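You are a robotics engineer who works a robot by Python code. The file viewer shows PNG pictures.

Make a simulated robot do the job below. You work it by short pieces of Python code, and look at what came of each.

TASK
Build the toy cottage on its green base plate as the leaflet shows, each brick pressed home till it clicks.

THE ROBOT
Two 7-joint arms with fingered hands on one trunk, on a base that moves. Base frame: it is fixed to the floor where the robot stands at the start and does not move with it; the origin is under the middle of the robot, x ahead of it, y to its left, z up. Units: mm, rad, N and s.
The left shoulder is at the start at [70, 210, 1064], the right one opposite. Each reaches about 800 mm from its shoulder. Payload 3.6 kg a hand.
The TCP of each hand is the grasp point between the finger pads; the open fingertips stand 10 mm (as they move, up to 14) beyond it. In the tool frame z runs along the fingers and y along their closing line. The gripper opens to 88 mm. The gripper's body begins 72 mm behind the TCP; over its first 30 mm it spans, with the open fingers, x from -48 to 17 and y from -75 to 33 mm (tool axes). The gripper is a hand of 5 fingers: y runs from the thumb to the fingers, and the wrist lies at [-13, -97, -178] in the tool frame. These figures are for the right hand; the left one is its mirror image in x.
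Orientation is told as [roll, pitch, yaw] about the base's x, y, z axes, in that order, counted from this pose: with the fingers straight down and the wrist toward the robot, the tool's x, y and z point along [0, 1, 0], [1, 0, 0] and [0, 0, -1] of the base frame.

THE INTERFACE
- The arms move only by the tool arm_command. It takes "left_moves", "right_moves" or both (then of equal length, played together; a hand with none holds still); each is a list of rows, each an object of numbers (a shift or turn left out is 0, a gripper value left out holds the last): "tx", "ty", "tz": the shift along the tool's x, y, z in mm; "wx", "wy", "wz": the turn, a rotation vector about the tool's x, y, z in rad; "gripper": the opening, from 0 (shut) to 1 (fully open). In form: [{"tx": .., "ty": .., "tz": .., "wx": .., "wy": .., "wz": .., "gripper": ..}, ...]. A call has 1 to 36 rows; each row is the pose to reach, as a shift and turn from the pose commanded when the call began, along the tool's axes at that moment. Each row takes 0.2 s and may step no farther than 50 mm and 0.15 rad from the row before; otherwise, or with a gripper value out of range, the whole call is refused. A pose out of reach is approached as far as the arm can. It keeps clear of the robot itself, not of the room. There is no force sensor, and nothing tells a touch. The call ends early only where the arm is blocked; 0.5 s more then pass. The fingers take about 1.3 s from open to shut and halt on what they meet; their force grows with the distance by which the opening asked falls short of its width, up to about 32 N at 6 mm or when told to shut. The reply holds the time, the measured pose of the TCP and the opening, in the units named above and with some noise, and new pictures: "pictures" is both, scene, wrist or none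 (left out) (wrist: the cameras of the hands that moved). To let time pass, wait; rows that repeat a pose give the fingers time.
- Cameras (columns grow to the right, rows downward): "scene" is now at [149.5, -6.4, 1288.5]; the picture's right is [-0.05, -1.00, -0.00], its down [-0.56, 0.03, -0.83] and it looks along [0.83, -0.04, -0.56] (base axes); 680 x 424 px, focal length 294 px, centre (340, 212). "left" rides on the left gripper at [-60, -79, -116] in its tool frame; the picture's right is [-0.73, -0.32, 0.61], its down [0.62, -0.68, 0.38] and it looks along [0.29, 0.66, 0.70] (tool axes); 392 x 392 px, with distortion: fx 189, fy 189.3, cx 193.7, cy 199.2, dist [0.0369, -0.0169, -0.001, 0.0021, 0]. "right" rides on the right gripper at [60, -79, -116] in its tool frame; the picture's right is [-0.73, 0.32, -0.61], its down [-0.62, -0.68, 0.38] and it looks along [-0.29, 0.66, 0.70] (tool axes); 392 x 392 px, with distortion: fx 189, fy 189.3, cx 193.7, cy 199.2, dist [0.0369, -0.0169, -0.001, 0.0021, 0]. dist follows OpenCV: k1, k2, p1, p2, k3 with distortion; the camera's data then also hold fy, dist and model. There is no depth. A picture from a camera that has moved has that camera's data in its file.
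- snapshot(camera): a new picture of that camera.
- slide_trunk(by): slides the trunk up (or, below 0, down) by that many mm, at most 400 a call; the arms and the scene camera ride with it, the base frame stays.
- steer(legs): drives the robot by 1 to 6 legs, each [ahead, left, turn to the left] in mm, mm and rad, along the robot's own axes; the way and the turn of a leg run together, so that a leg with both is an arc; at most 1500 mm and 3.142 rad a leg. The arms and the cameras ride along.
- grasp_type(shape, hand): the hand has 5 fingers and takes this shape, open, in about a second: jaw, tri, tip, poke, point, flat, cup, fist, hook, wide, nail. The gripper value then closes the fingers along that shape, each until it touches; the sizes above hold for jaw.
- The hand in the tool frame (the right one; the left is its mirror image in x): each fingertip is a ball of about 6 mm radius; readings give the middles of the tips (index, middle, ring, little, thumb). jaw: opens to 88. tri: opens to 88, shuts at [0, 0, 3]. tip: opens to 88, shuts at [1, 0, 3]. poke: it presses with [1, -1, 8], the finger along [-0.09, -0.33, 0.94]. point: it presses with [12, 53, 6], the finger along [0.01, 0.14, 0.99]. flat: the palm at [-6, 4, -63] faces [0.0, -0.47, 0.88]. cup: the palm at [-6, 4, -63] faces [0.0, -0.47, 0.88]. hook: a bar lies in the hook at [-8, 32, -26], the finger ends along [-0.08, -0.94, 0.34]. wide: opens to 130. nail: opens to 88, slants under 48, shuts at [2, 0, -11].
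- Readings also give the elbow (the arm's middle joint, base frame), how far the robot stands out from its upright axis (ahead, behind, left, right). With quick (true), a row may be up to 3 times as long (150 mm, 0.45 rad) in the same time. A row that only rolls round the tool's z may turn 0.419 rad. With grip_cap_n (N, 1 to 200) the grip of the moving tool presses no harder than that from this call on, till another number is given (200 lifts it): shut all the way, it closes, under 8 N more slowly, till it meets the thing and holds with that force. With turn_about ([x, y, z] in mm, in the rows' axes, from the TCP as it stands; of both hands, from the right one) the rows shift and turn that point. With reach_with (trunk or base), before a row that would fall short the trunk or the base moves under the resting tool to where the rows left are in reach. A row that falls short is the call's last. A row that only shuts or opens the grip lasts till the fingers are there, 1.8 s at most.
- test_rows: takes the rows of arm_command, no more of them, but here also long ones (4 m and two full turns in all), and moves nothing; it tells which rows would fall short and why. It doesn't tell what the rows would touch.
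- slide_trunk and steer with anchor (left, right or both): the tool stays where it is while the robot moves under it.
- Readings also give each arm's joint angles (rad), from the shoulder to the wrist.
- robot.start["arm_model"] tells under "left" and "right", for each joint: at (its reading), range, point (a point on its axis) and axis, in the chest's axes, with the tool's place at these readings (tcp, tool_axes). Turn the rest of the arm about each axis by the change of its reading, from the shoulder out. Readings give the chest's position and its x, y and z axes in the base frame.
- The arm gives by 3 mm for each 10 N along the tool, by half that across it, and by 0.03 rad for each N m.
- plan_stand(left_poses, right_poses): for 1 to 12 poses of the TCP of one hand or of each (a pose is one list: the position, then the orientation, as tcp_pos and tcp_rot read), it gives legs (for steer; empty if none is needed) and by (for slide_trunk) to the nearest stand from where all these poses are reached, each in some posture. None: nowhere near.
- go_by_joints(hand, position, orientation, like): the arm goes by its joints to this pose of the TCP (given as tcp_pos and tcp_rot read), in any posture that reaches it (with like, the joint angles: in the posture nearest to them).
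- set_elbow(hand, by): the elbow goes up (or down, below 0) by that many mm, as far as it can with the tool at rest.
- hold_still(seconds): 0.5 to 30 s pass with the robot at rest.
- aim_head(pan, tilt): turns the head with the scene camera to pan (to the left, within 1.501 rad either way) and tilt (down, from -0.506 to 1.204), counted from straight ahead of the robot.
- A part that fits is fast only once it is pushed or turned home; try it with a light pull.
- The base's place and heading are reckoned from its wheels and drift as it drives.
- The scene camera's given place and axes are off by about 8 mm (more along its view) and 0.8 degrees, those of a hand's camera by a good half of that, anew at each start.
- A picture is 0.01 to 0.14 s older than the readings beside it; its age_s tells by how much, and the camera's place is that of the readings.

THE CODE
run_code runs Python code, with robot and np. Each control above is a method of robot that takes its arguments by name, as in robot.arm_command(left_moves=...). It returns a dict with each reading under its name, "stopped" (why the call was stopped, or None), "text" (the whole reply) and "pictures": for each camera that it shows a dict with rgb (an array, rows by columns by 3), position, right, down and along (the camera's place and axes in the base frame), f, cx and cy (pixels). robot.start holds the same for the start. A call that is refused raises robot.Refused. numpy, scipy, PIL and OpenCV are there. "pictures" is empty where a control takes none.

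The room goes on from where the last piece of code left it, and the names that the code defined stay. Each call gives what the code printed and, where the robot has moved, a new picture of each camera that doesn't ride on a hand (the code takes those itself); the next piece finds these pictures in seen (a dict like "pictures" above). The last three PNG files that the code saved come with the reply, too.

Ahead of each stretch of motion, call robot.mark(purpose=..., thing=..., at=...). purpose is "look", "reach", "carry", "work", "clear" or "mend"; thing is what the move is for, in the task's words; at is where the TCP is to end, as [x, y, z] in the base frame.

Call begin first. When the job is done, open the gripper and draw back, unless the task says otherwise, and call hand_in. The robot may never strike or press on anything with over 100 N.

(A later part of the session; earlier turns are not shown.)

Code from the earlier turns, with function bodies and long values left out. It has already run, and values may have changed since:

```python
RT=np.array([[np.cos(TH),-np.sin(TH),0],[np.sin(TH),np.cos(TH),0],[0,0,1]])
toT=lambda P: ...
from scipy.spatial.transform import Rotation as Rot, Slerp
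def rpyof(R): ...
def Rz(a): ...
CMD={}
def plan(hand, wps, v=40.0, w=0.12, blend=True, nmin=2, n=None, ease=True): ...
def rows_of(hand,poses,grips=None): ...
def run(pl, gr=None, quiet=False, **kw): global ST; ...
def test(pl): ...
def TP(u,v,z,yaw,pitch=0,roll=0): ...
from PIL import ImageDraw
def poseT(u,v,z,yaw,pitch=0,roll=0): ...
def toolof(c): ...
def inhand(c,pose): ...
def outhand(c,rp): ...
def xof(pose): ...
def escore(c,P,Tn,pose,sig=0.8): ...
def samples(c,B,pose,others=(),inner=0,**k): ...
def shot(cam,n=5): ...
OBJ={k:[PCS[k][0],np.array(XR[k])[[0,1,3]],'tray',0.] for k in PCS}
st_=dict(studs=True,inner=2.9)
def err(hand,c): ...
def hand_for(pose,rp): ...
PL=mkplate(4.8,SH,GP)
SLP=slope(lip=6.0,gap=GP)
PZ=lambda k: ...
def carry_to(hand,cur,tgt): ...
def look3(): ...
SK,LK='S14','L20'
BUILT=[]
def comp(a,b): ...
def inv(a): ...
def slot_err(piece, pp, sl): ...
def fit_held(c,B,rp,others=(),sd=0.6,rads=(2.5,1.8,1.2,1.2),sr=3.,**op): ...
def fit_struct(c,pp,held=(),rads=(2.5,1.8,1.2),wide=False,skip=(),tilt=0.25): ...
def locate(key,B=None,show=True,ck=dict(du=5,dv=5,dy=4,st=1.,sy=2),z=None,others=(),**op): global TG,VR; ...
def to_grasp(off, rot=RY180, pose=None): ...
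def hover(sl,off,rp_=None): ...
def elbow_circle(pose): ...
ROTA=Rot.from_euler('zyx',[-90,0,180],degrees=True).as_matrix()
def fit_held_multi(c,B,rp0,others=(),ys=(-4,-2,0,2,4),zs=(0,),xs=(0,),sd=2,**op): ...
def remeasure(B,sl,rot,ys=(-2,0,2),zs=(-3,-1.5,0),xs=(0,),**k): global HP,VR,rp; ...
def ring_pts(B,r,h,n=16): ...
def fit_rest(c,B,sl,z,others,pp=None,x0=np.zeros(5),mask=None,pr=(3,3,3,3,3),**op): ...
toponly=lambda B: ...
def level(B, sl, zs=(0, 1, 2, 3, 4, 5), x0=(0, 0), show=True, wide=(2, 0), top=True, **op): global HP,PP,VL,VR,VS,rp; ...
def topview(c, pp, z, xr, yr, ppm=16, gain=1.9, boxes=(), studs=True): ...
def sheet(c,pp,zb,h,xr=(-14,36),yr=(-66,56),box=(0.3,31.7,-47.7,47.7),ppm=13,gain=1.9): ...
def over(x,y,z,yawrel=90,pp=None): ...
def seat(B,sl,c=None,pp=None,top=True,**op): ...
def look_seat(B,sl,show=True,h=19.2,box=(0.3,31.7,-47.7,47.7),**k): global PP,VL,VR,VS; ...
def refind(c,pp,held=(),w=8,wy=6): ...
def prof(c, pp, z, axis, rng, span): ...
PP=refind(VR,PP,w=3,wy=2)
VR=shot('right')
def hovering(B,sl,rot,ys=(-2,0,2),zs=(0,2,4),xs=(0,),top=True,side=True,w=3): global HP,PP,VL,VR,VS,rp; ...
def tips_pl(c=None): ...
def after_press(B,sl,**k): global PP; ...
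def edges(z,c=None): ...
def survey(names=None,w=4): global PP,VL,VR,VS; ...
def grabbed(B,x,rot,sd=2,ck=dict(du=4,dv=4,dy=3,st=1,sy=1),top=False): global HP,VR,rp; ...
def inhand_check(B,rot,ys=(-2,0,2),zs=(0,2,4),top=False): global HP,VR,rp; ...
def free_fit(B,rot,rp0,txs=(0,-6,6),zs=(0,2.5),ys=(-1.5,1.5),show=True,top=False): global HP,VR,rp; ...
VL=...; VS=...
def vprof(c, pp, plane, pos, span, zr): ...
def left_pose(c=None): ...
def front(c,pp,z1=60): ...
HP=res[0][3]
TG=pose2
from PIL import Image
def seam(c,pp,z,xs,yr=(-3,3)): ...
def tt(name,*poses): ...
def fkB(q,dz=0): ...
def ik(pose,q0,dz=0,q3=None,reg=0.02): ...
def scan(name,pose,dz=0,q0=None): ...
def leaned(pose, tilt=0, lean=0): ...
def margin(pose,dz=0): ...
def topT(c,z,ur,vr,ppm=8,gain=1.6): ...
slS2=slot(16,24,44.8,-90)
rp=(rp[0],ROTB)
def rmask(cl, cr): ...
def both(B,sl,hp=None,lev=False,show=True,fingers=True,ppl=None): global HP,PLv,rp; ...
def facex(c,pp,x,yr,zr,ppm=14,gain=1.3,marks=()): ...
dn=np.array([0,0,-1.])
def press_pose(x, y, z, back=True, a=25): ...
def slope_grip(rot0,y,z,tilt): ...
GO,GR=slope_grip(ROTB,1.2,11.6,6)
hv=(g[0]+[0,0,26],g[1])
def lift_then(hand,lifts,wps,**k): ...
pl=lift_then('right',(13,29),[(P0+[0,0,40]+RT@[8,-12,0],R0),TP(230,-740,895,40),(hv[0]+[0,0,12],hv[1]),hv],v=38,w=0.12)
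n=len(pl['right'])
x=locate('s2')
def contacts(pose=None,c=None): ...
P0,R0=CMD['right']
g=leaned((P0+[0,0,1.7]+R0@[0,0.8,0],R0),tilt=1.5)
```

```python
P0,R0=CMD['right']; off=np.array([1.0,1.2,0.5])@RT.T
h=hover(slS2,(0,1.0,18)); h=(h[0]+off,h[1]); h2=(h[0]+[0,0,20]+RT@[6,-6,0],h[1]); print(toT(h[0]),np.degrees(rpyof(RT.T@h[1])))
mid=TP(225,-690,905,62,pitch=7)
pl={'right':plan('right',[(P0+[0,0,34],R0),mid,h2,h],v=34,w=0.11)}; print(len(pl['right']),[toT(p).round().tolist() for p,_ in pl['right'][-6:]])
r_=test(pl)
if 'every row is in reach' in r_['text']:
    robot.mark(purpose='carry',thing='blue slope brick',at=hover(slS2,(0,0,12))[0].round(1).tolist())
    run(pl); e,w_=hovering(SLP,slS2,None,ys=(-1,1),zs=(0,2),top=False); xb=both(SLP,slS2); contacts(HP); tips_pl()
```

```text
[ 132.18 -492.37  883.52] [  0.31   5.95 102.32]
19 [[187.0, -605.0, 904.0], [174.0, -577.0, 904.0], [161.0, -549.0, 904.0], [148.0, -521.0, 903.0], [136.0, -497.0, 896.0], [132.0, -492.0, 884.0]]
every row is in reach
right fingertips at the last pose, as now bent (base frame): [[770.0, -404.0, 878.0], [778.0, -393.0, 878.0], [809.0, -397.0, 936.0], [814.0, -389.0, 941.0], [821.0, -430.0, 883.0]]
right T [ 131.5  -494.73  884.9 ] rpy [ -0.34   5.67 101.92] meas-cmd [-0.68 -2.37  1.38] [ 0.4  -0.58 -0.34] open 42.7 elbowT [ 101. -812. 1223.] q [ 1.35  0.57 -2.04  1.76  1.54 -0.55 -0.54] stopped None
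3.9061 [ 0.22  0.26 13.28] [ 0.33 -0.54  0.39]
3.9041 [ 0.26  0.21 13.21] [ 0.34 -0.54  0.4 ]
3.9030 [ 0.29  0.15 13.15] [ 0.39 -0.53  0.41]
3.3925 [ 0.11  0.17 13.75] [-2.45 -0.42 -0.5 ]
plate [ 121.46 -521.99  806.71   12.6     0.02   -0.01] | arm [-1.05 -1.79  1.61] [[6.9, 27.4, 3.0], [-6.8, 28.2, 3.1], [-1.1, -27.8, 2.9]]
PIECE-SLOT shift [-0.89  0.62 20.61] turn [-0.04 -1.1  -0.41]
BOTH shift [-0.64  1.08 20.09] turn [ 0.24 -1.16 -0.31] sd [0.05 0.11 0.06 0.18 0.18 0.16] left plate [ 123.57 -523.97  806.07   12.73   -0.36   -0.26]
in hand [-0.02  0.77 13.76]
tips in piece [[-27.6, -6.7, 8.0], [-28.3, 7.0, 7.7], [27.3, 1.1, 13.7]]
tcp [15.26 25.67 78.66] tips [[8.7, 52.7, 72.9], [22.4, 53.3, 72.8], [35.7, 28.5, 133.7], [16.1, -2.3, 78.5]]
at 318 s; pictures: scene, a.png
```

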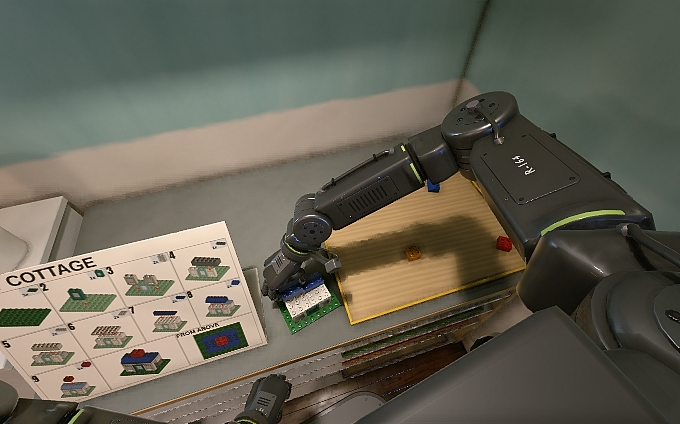

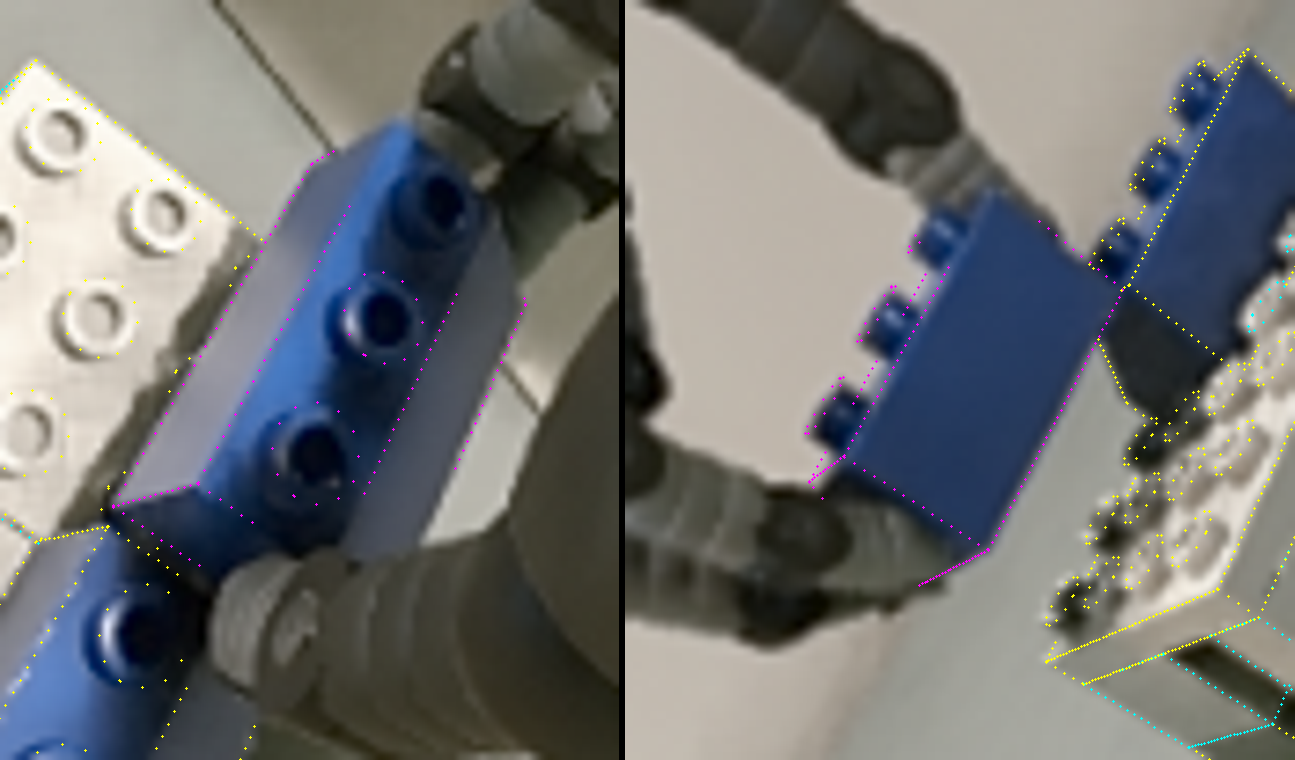

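```python
g=carry_to('right',HP,comp(PP,(slS2[0]+[0,0.3,12.8],slS2[1])))
run({'right':plan('right',[(g[0]+[0,0,3],g[1]),g],n=3)})
e,w_=hovering(SLP,slS2,None,ys=(0,),zs=(0,),top=False); xb=both(SLP,slS2); contacts(HP); tips_pl()
```

```text
right T [ 133.05 -494.56  877.  ] rpy [  0.97   5.9  102.61] meas-cmd [-0.13 -1.68  0.81] [ 0.39 -0.42 -0.1 ] open 42.7 elbowT [ 103. -809. 1217.] q [ 1.33  0.55 -2.02  1.72  1.61 -0.57 -0.61] stopped None
3.9944 [ 0.33 -0.23 13.04] [0.84 0.17 0.43]
plate [ 120.73 -523.02  805.9    12.62   -0.01   -0.02] | arm [-0.59 -1.19  0.88] [[6.9, 27.4, 3.0], [-6.8, 28.2, 3.1], [-1.1, -27.8, 2.9]]
PIECE-SLOT shift [ 1.03  0.65 13.51] turn [-0.84  0.28 -0.41]
BOTH shift [ 1.33  1.26 12.76] turn [-0.42  0.36 -0.32] sd [0.05 0.11 0.06 0.18 0.18 0.17] left plate [ 123.67 -523.99  805.94   12.71   -0.25   -0.22]
in hand [ 0.03  0.46 13.72]
tips in piece [[-27.8, -6.8, 8.2], [-28.6, 6.9, 7.8], [27.1, 1.3, 13.5]]
tcp [17.59 26.22 71.25] tips [[10.7, 53.2, 65.6], [24.4, 53.9, 65.1], [39.3, 29.4, 125.8], [18.5, -1.7, 71.2]]
at 319 s; pictures: scene, a.png
```

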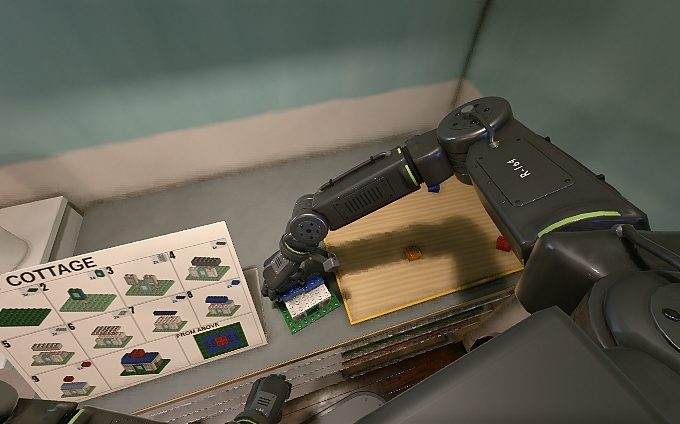

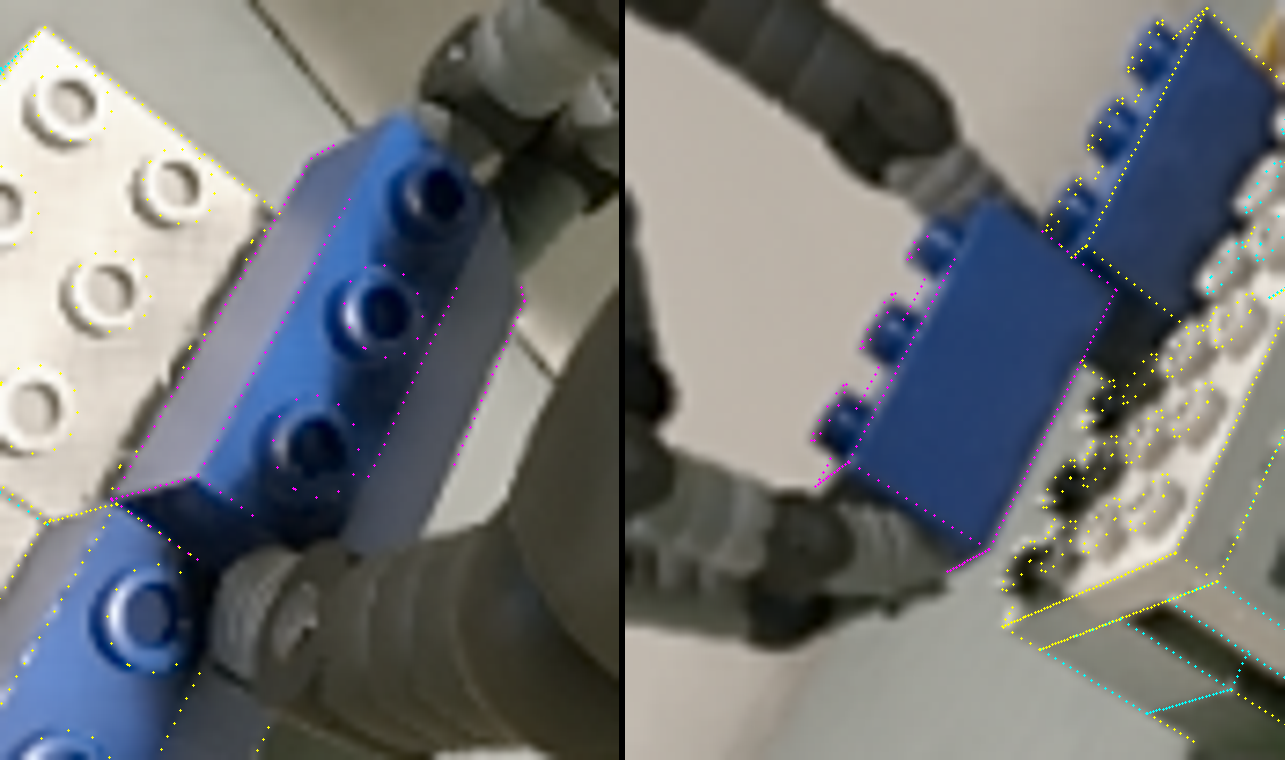

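```python
g=carry_to('right',HP,comp(PP,(slS2[0]+[0,0.1,12.0],slS2[1])))
run({'right':[g]})
e,w_=hovering(SLP,slS2,None,ys=(0,),zs=(0,),top=False); xb=both(SLP,slS2); contacts(HP); tips_pl()
```

```text
right T [ 132.42 -494.79  876.7 ] rpy [  0.69   5.61 102.89] meas-cmd [ 0.34 -0.38  1.25] [ 0.25 -0.37 -0.11] open 42.6 elbowT [ 100. -809. 1220.] q [ 1.33  0.56 -2.02  1.72  1.6  -0.56 -0.62] stopped None
4.0453 [-0.07 -0.07 13.11] [ 0.33  0.05 -0.88]
plate [ 121.77 -522.72  804.93   12.63    0.05    0.07] | arm [-0.05 -0.43  1.05] [[6.9, 27.4, 3.0], [-6.8, 28.2, 3.1], [-0.9, -27.3, 1.8]]
PIECE-SLOT shift [-0.42 -0.26 13.52] turn [-0.51  0.16  1.02]
BOTH shift [-0.15  0.31 12.76] turn [-0.05  0.36  1.05] sd [0.06 0.12 0.06 0.19 0.19 0.18] left plate [ 123.43 -524.04  806.05   12.75   -0.22   -0.24]
in hand [-0.35  0.58 13.8 ]
tips in piece [[-27.9, -6.8, 8.1], [-28.4, 6.9, 7.9], [26.6, 0.2, 14.7]]
tcp [15.64 25.1  71.35] tips [[8.6, 52.0, 65.7], [22.3, 52.9, 65.4], [37.0, 28.2, 126.0], [16.6, -2.2, 72.3]]
at 320 s; pictures: scene, a.png
```

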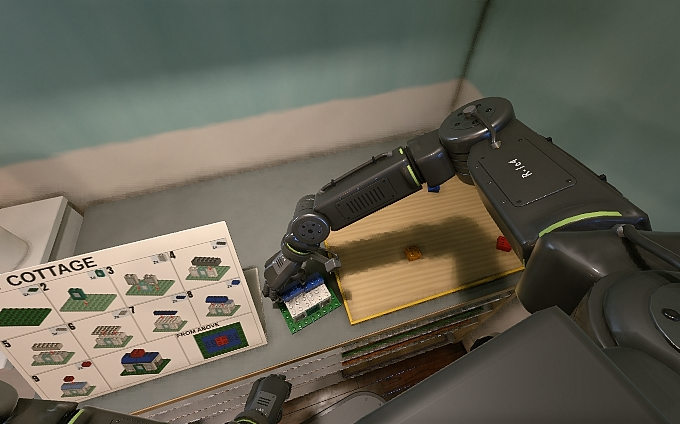

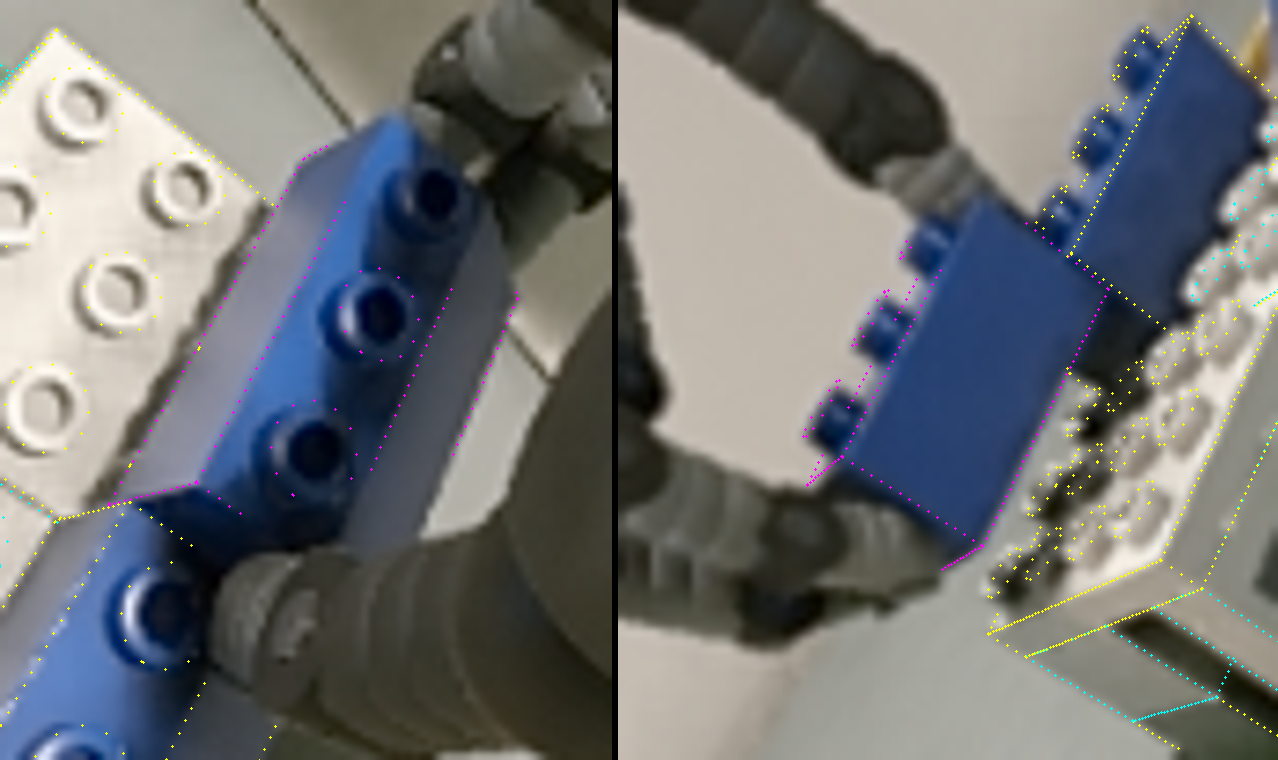

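```python
P0,R0=CMD['right']
run({'right':[(P0+[0,0,1.6]+PP[1]@[0.3,0,0],Rz(np.radians(-0.4))@R0)]})
e,w_=hovering(SLP,slS2,None,ys=(0,),zs=(0,),top=False); xb=both(SLP,slS2); contacts(HP); tips_pl()
```

```text
right T [ 131.57 -494.66  877.3 ] rpy [  0.74   5.73 102.32] meas-cmd [-0.8  -0.32  0.25] [ 0.12 -0.34 -0.28] open 42.6 elbowT [ 103. -811. 1221.] q [ 1.33  0.56 -2.02  1.73  1.59 -0.56 -0.6 ] stopped None
4.0284 [-0.01 -0.28 12.99] [ 0.75 -0.39  0.2 ]
plate [ 121.26 -523.01  803.33   12.59    0.81   -0.25] | arm [-0.87 -0.69  0.58] [[6.9, 27.4, 3.0], [-6.8, 28.2, 3.1], [-0.9, -27.3, 1.8]]
PIECE-SLOT shift [-1.14 -1.1  17.24] turn [-0.59 -0.58  0.4 ]
BOTH shift [-0.18  0.31 15.04] turn [ 0.03 -0.78  0.86] sd [0.07 0.12 0.07 0.2  0.22 0.19] left plate [ 123.42 -524.24  805.94   12.67    0.07   -0.22]
in hand [-0.96  1.34 15.04]
tips in piece [[-27.2, -7.2, 9.6], [-27.8, 6.5, 9.2], [27.2, -0.4, 15.9]]
tcp [14.87 24.41 74.94] tips [[8.1, 51.4, 69.4], [21.8, 52.2, 69.2], [35.7, 27.1, 129.8], [15.6, -2.9, 75.8]]
at 321 s; pictures: scene, a.png
```

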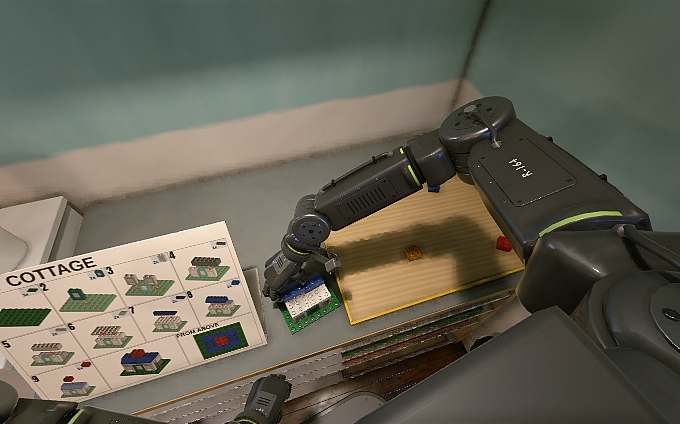

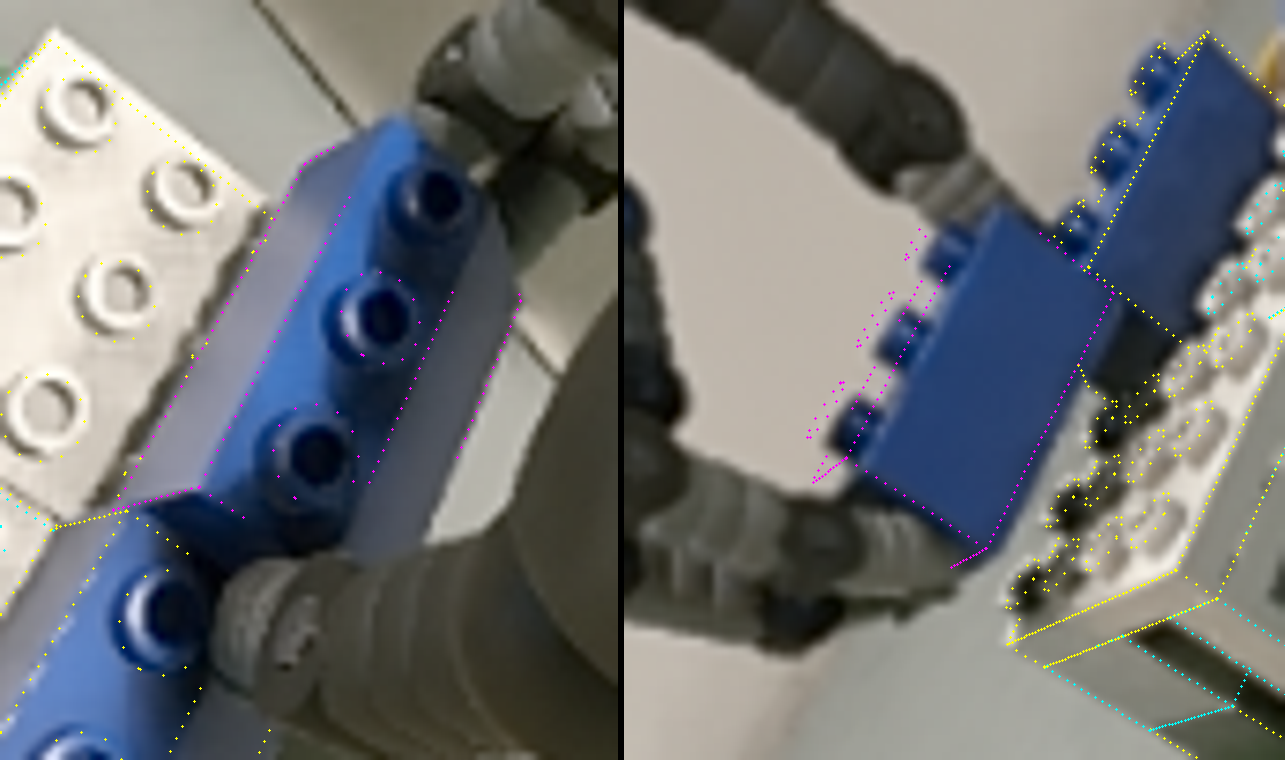

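```python
def struct_score(c,pp,held=()):
    bs=[(B,comp(pp,sl)) for B,sl,n_ in BUILT]+list(held); op=dict(st_) if c.get('hand')=='right' else {}
    it=[(PL,pp,bs)]+[(B,q,[b for j,b in enumerate(bs) if j!=i]) for i,(B,q) in enumerate(bs[:len(BUILT)])]
    P=[];Tn=[]
    for B,q,oth in it:
        p_,t_=samples(c,B,q,oth,**op); l=comp(inv(pp),q); P.append(p_@l[1].T+l[0]); Tn.append(t_@l[1].T)
    return escore(c,np.concatenate(P),np.concatenate(Tn),pp)
def robust_plate(c,pp,held=(),zs=(805.4,806.2,807.0),w=3,verbose=False,tilt=0.25):
    x=xof(pp); res=[]
    for z in zs:
        p=refind(c,poseT(x[0],x[1],z,x[3]),held,w=w,wy=1); p=fit_struct(c,p,held,rads=(1.5,1.2),tilt=tilt); res.append((struct_score(c,p,held),p))
        if verbose: print('%.3f'%res[-1][0],xof(p))
    return max(res,key=lambda r:r[0])[1]
rp_good=(np.array([0.0,0.5,13.7]),rp[1])
HP=outhand(VR,rp_good)
PP=robust_plate(VR,poseT(121,-523,806.2,12.6),[(SLP,HP)],verbose=True)
HP=fit_held(VR,SLP,rp_good,others=[(b,comp(PP,s_)) for b,s_,_ in BUILT],sd=0.5); print(slot_err(HP,PP,slS2))
xb=both(SLP,slS2); contacts(HP); tips_pl()
```

```text
4.720 [ 121.27 -522.7   806.54   12.55    0.1    -0.01]
4.721 [ 121.27 -522.7   806.54   12.54    0.09   -0.01]
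4.721 [ 121.27 -522.7   806.53   12.55    0.1    -0.02]
edges n/median/inl [(128, 0.13, 0.93)]
in-hand change [-0.18 -0.4  -0.41] [0.36 0.25 0.37]
(array([-0.31, -0.86, 13.41]), array([-0.56,  0.16,  0.53]))
BOTH shift [-0.14 -0.09 12.97] turn [0.43 0.23 0.87] sd [0.06 0.12 0.06 0.2  0.19 0.18] left plate [ 123.47 -524.27  805.93   12.66    0.05   -0.23]
in hand [-0.32  0.85 13.65]
tips in piece [[-27.7, -6.6, 7.8], [-28.2, 7.1, 7.5], [26.7, 0.2, 14.8]]
tcp [15.73 24.42 71.44] tips [[8.9, 51.4, 65.8], [22.6, 52.1, 65.5], [37.3, 27.4, 126.0], [16.5, -2.9, 72.4]]
at 321 s; pictures: a.png
```

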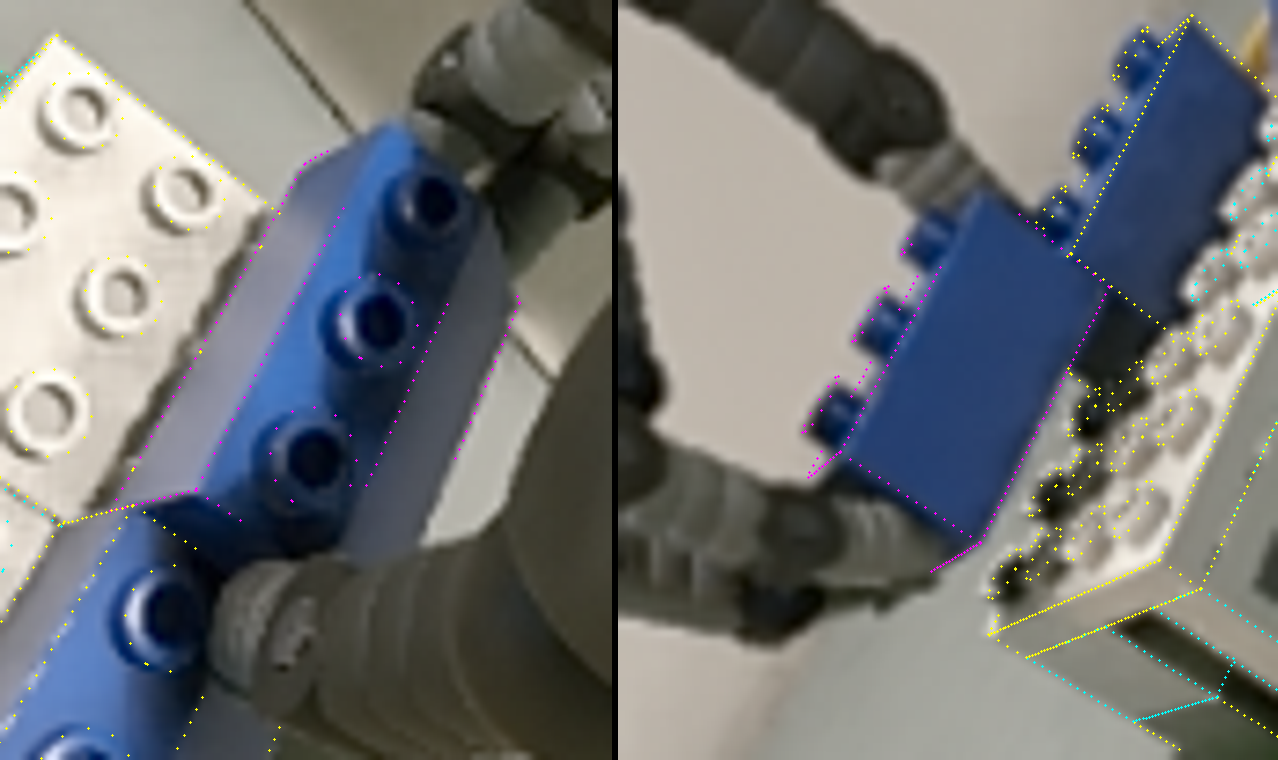

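```python
def hovering(B,sl,rot,ys=(-2,0,2),zs=(0,2,4),xs=(0,),top=True,side=True,w=3):
    global VR,VS,VL,HP,rp,PP
    VR,VS,VL=look3(); VR['mask']=VR['m2']=VR['mask']|VR['m2']; op=dict(use=toponly(B)) if top else {}
    PP=robust_plate(VR,PP,[(B,outhand(VR,rp))],w=w); bs=[(b,comp(PP,s_)) for b,s_,_ in BUILT]
    HP=fit_held_multi(VR,B,(rp[0],rp[1] if rot is None else rot),bs,ys=ys,zs=zs,xs=xs,**op); rp=inhand(VR,HP)
    e,w_=slot_err(HP,PP,sl); print('plate',xof(PP),'| arm',err('right',VR),np.array(VR['tips'])[[0,1,4]].round(1).tolist()); print('PIECE-SLOT shift',e,'turn',w_)
    return e,w_
def resting(B,sl,z=3.4,w=4,lev=False):
    # where a loose or seated piece lies, from both hand cameras
    global VR,VS,VL,PP,HP
    VR,VS,VL=look3(); VR['mask']=VR['m2']=VR['mask']|VR['m2']; bb=BUILT[:]; BUILT[:]=[b for b in bb if b[1] is not sl]
    try:
        PP=robust_plate(VR,PP,[(B,comp(PP,(sl[0]+[0,0,z],sl[1])))],w=w); bs=[(b,comp(PP,s_)) for b,s_,_ in BUILT]; print('plate',xof(PP),'arm',err('right',VR))
        rr=[fit_rest(VR,B,sl,z,bs,x0=np.array([a,b,0,0,c_]),pr=(3,3,.02,.02,3)) for a in (-2.,0,2) for b in (-2.,0,2) for c_ in (0,)]
        x,HP,s_=max(rr,key=lambda r:r[2]); print('level at z',z,'xy',x[:2],'yaw %.2f score %.3f'%(x[4],s_))
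        xb=both(B,sl,lev=lev); seat(B,sl,top=False); tips_pl()
    finally: BUILT[:]=bb
    return xb
def to_press(hp_,first,rise=(7,15),n=4,g0=0.62,g1=0.05):
    P0,R0=CMD['right']; ps=[(P0+[0,0,z],R0) for z in rise]; gs=[g0]*len(rise); sl_=Slerp([0,1],Rot.from_matrix([R0,hp_[1]]))
    for i in range(1,n+1):
        t=i/n; p=P0+(hp_[0]-P0)*t; p[2]=hp_[0][2] if i==n else max(P0[2]+rise[-1]+2*(i<n-1),hp_[0][2]); ps.append((p,sl_(t).as_matrix())); gs.append(max(g1,g0+(g1-g0)*min(1,1.15*t)))
    return [p for p,_ in first]+ps,[g_ for _,g_ in first]+gs
P0,R0=CMD['right']; offs=CMD['right'][0]-toolof(VR)[0]
hp_=press_pose(13.5,24.5,80.5)
robot.mark(purpose='work',thing='blue slope brick',at=hp_[0].round(1).tolist())
ps,gs=to_press(hp_,[((P0,R0),0.575)],rise=(5,14),g0=0.6); print([(p-P0).round(1).tolist() for p,_ in ps],gs)
run({'right':ps},{'right':gs},grip_cap_n=10)
xb=resting(SLP,slS2)
```

```text
[[0.0, 0.0, 0.0], [0.0, 0.0, 5.0], [0.0, 0.0, 14.0], [0.4, 0.1, 16.0], [0.8, 0.1, 16.0], [1.2, 0.2, 14.0], [1.5, 0.3, 12.1]] [0.575, 0.6, 0.6, 0.441875, 0.28375000000000006, 0.1256250000000001, 0.050000000000000044]
right T [ 132.72 -499.38  889.5 ] rpy [-0.17 -0.63 77.4 ] meas-cmd [-0.96 -4.18  0.4 ] [ 0.58 -0.3  -0.15] open 6.4 elbowT [  71. -856. 1198.] q [ 1.21  0.72 -1.9   1.92  0.9  -0.51  0.26] stopped None
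plate [ 121.14 -524.13  806.99   12.62   -0.15    0.01] arm [-0.94 -4.28  0.73]
level at z 3.4 xy [ 0.43 -0.12] yaw 0.23 score 3.572
BOTH shift [ 0.2  -0.09  3.93] turn [0.32 0.12 0.25] sd [0.08 0.07 0.06 0.14 0.22 0.16] left plate [ 123.42 -524.2   806.22   12.76   -0.43   -0.26]
in hand [ 1.8   1.54 34.41]
SEAT dz 3.97 tilt x 0.63 y 0.30 sd [0.17 0.17 0.26] corners [(-1, 1, 4.3), (1, 1, 4.1), (-1, -1, 3.8), (1, -1, 3.6)]
tcp [16.91 21.44 83.13] tips [[14.9, 32.5, 78.9], [27.7, 25.7, 79.8], [34.6, 6.5, 128.9], [11.9, 11.0, 80.4]]
at 323 s; pictures: scene, a.png
```

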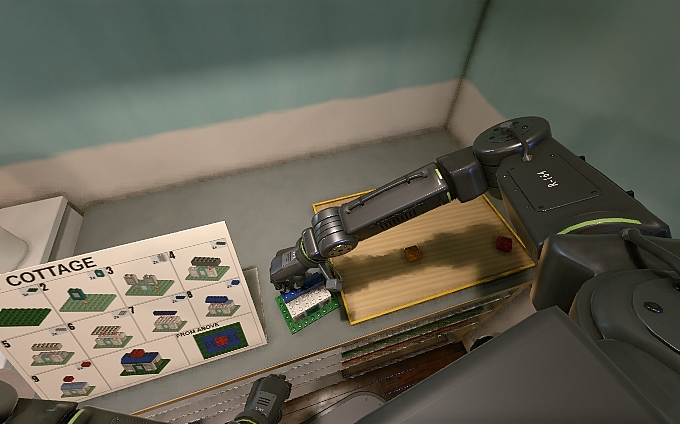

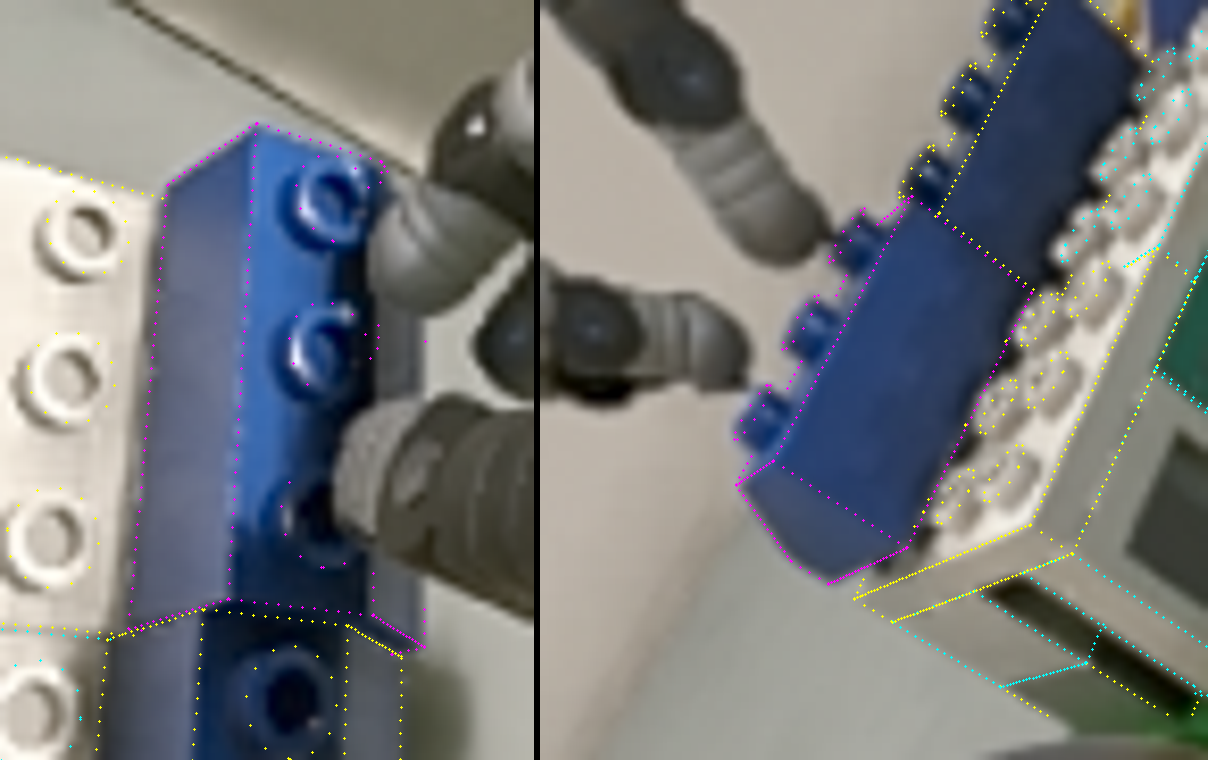

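```python
P0,R0=CMD['right']; d=PP[1]@np.array([0.3,2.6,0.])
robot.mark(purpose='work',thing='blue slope brick',at=(P0+d+dn*8.5).round(1).tolist())
run({'right':[(P0+d*0.8+dn*1,R0)]+[(P0+d+dn*z,R0) for z in (4,10,17,22.5)]},{'right':0.04},grip_cap_n=200)
xb=resting(SLP,slS2,z=0)
```

```text
right T [ 133.69 -494.48  878.9 ] rpy [-0.57 -0.17 77.4 ] meas-cmd [ 0.28 -1.88 12.29] [ 0.04 -0.6  -0.15] open 4.9 elbowT [  77. -845. 1190.] q [ 1.19  0.68 -1.9   1.87  0.9  -0.5   0.26] stopped None
plate [ 120.75 -524.07  807.03   12.63   -0.07   -0.15] arm [ 0.01 -2.23 13.35]
level at z 0 xy [-0.08 -0.1 ] yaw 0.75 score 3.904
BOTH shift [-0.5  -0.67  0.71] turn [-0.97  0.03  0.07] sd [0.07 0.08 0.06 0.16 0.21 0.17] left plate [ 123.66 -525.2   805.82   12.57   -0.06   -0.51]
in hand [ 2.04 -3.28 28.49]
SEAT dz -0.25 tilt x -0.36 y 0.08 sd [0.18 0.18 0.25] corners [(-1, 1, -0.4), (1, 1, -0.4), (-1, -1, -0.1), (1, -1, -0.1)]
tcp [18.48 25.29 74.03] tips [[15.2, 34.9, 71.1], [28.5, 29.7, 70.3], [36.1, 10.5, 119.9], [14.9, 18.6, 71.2]]
at 325 s; pictures: scene, a.png
```

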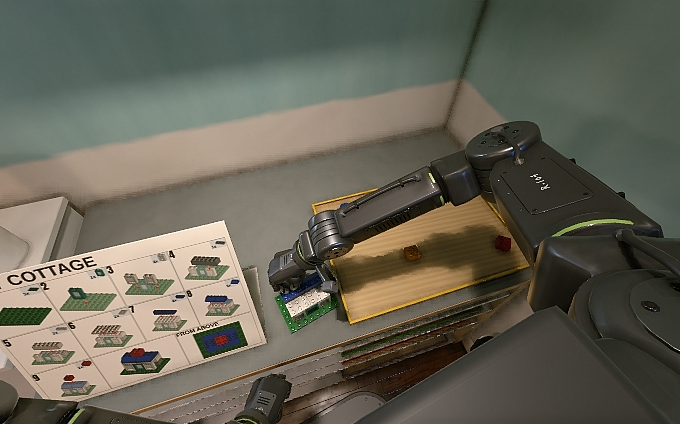

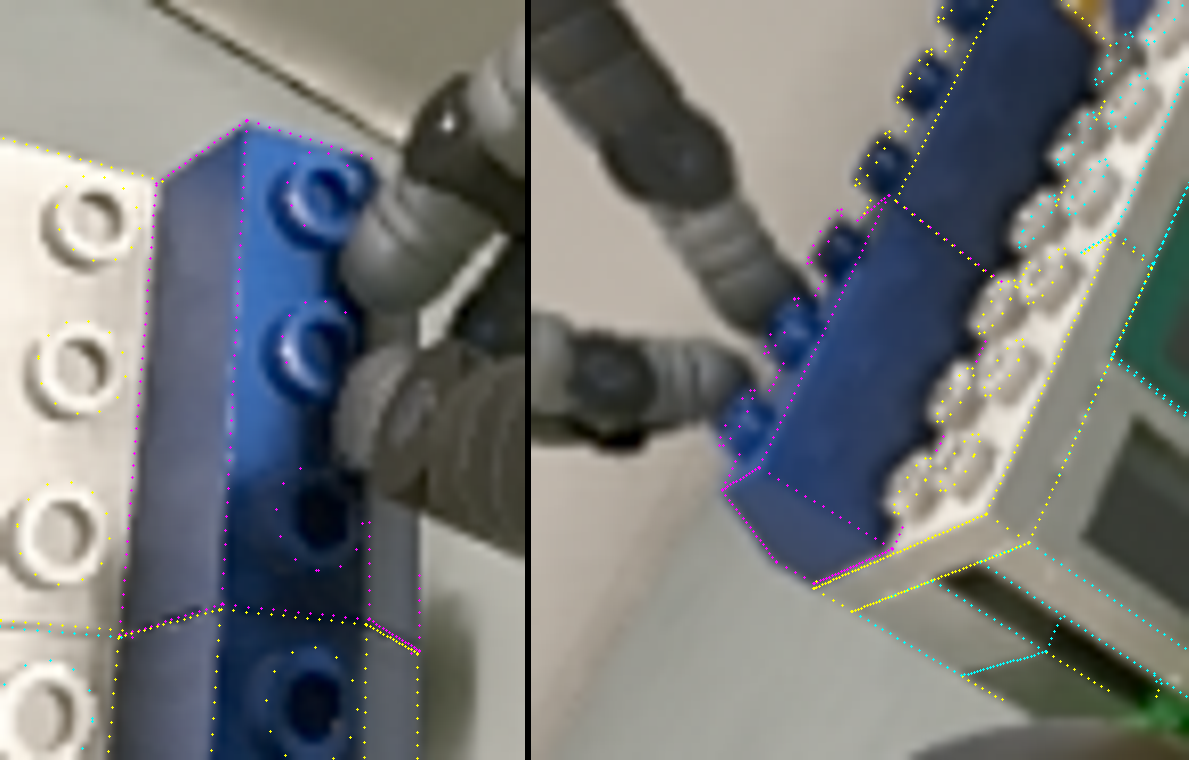

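```python
cR=shot('right',12); cL=shot('left',12); cL['key']=LK
a=topview(cR,PP,64,(-12,40),(-40,54),ppm=12,gain=1.8,studs=False)
b=facex(cL,PLv,0.3,(-52,54),(38,76),ppm=10.6,gain=1.8)
im=Image.new('RGB',(max(a.width,b.width),a.height+b.height)); im.paste(a,(0,0)); im.paste(b,(0,a.height)); im.save('a.png')
for y in ((-30,-20),(-16,-2),(2,14),(22,30),(36,46)):
    print(y,'inner top edge',prof(cR,PP,64,'x',(-2,2.5),y),'lip',prof(cR,PP,50.8,'x',(29,34.5),y),'left view top',vprof(cL,PLv,'x',0.3,y,(61.5,66.5)))
```

```text
(-30, -20) inner top edge 0.29 lip 32.11 left view top 65.97
(-16, -2) inner top edge 0.24 lip 33.23 left view top 65.44
(2, 14) inner top edge 0.24 lip 32.1 left view top 65.97
(22, 30) inner top edge -0.02 lip 29.34 left view top 64.8
(36, 46) inner top edge -0.11 lip 32.31 left view top 64.86
at 325 s; pictures: a.png
```

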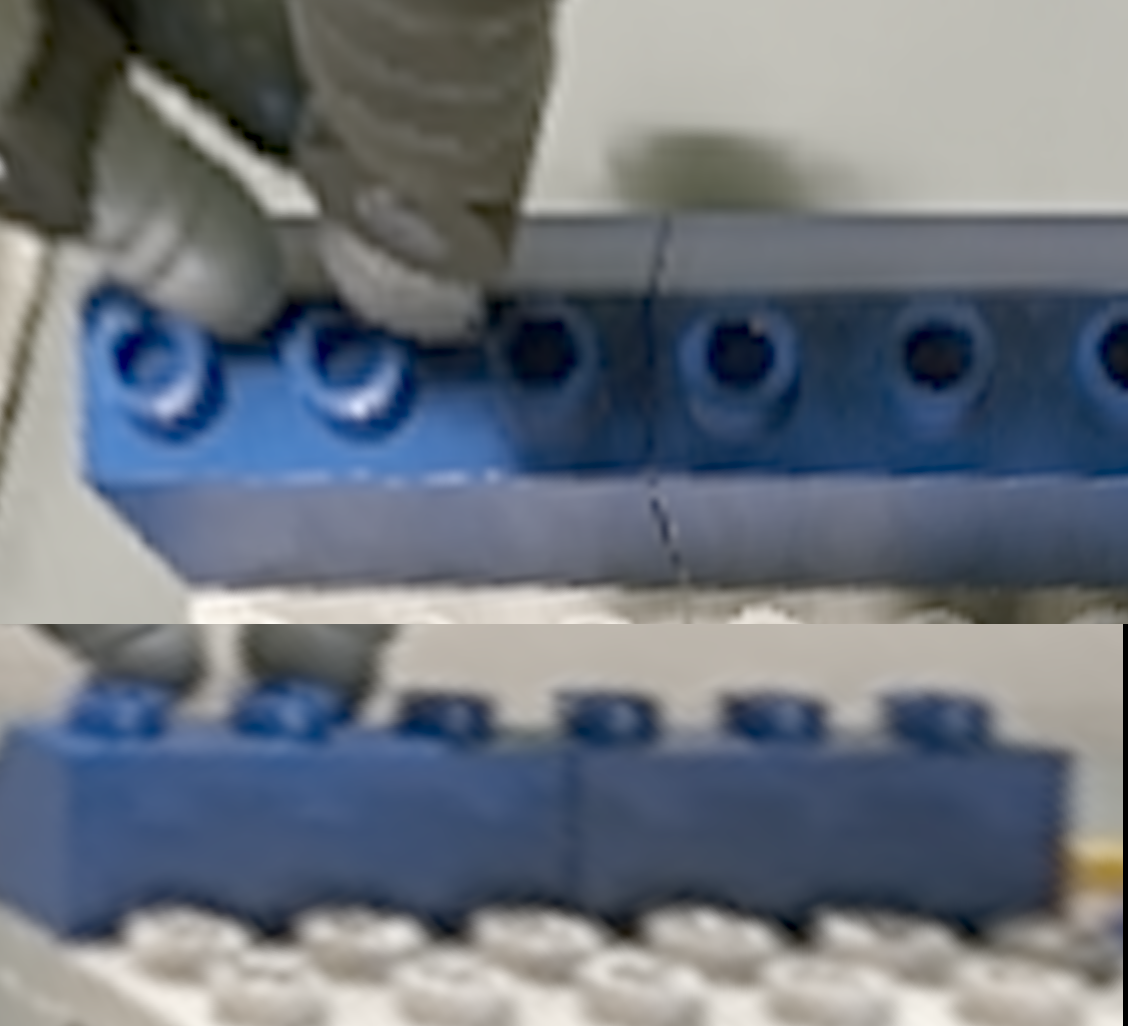

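```python
BUILT.append((SLP,slS2,'slope2'))
GO,GR=slope_grip(ROTA,0.5,9.8,0)
OBJ['s1'][1][:]=[346,-976.5,-24]
B,p1=PZ('s1'); g=hand_for(p1,(GO,GR)); print(toT(g[0]),np.degrees(rpyof(RT.T@g[1])))
hv=(g[0]+[0,0,28],g[1]); P0,R0=CMD['right']
pl=lift_then('right',(13,29),[(P0+[0,0,42]+RT@[10,-10,0],R0),TP(255,-760,895,22),(hv[0]+[0,0,12],hv[1]),hv],v=40,w=0.12); n=len(pl['right']); print(n)
elbow_circle(g)
r_=robot.test_rows(right_moves=rows_of('right',pl['right']+[g])); print(r_['text'])
```

```text
[ 345.75 -975.84  818.86] [ -0.   0. -24.]
19
wrist [ 252. -948.  997.] d 579 r 81 min v -905
every row is in reach
right fingertips at the last pose, as now bent (base frame): [[1290.0, -606.0, 815.0], [1296.0, -620.0, 814.0], [1287.0, -637.0, 863.0], [1290.0, -646.0, 869.0], [1279.0, -617.0, 816.0]]
at 325 s; pictures: scene
```

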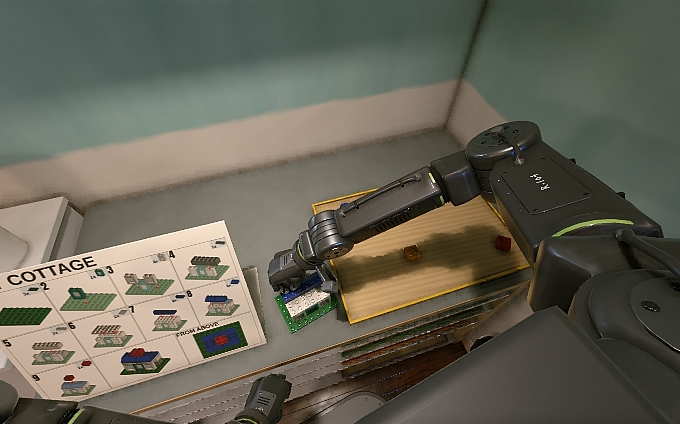

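```python
robot.mark(purpose='reach',thing='blue slope brick',at=g[0].round(1).tolist())
run(pl,{'right':[0.04,0.04]+list(np.clip(np.linspace(0.1,1.0,n-2),0,0.68))})
x=locate('s1',ck=dict(du=8,dv=8,dy=12,st=1.,sy=2)); print(np.array(VR['tips'])[[0,1,4]])
```

```text
right T [ 346.17 -978.75  847.  ] rpy [  0.52  -0.17 -24.19] meas-cmd [ 0.43 -2.91  0.14] [ 0.4  -0.37 -0.19] open 59.5 elbowT [  14. -929. 1192.] q [ 1.01  1.02 -1.66  0.94  1.   -0.43  1.  ] stopped None
edges n/median/inl [(195, 0.16, 0.93)]
s1 found [ 348.11 -981.56  805.03  -23.59] sd [0.1  0.16 0.25 0.14] arm [-0.28 -3.14 -0.06]
in tool [-1.17  3.83 41.59] rot [ -89.41    0.56 -179.74]
[[  7.9  36.5   2.9]
 [ -7.5  36.1   3.5]
 [ -0.3 -37.    4.1]]
at 330 s; pictures: scene, a.png
```

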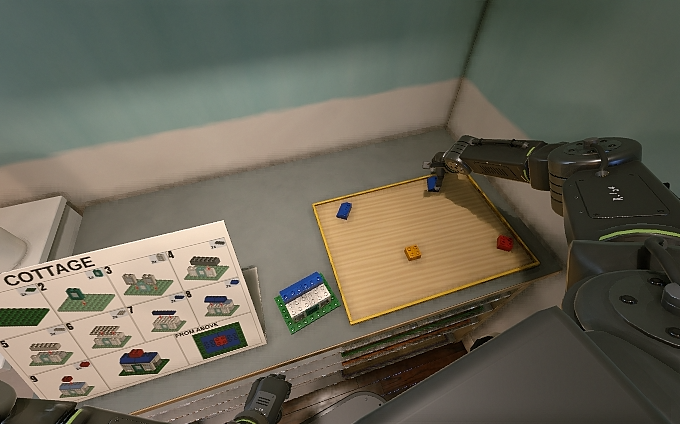

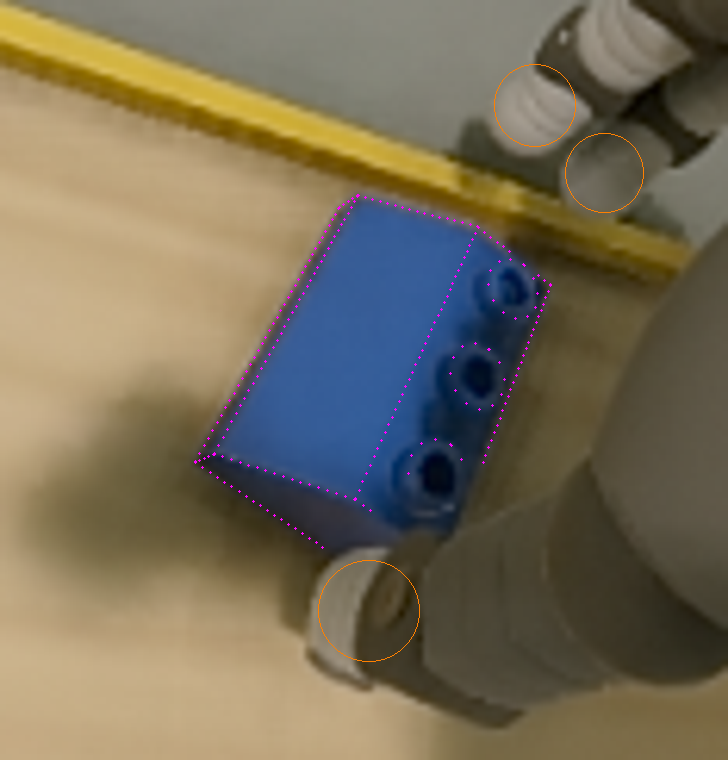

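```python
OBJ['s1'][1][:]=x[[0,1,3]]
im=topT(VR,805.3,(330,410),(-1030,-940),ppm=9); D=ImageDraw.Draw(im)
for mx,my in ((34,7.5),(34,-6.5)):
    t=toT(TG[0]+TG[1]@[mx,my,0]); cx_,cy_=(-940-t[1])*9,(410-t[0])*9; D.ellipse([cx_-54,cy_-54,cx_+54,cy_+54],outline=(255,0,0))
im.save('a.png')
```

```text
at 330 s; pictures: a.png
```

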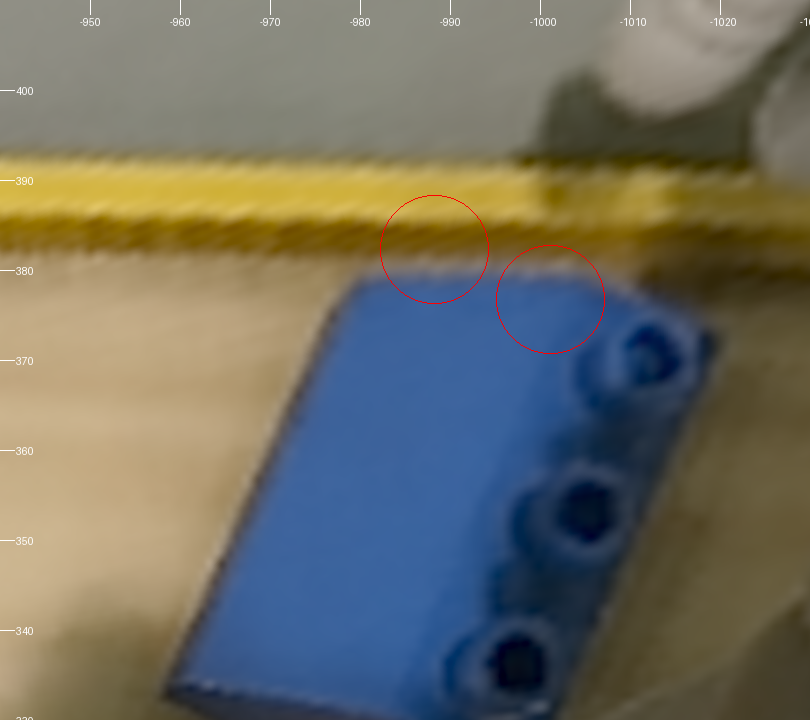

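```python
GO,GR=slope_grip(ROTA,-1.0,13.0,0); GO=GO+[0,3.5,0]
g=to_grasp(GO,GR); print(toT(g[0]))
run({'right':plan('right',[(g[0]+[0,0,12],g[1]),g],n=4)},{'right':0.68})
x=locate('s1'); contacts()
```

```text
[ 345.01 -977.49  821.25]
right T [ 343.99 -979.28  822.  ] rpy [  0.17  -0.57 -23.67] meas-cmd [-1.02 -1.79  0.75] [ 0.33 -1.06 -0.26] open 59.1 elbowT [  17. -913. 1178.] q [ 0.96  0.95 -1.65  0.82  1.04 -0.36  0.95] stopped None
edges n/median/inl [(148, 0.23, 0.86)]
s1 found [ 350.64 -980.22  806.61  -23.75] sd [0.11 0.16 0.25 0.17] arm [-0.11 -1.85  1.41]
in tool [ 1.1   4.6  16.76] rot [ -90.19    0.28 -179.43]
tips in piece [[31.7, 6.8, 14.2], [31.4, -8.6, 13.5], [-41.7, -1.6, 12.2]]
at 331 s; pictures: scene, a.png
```

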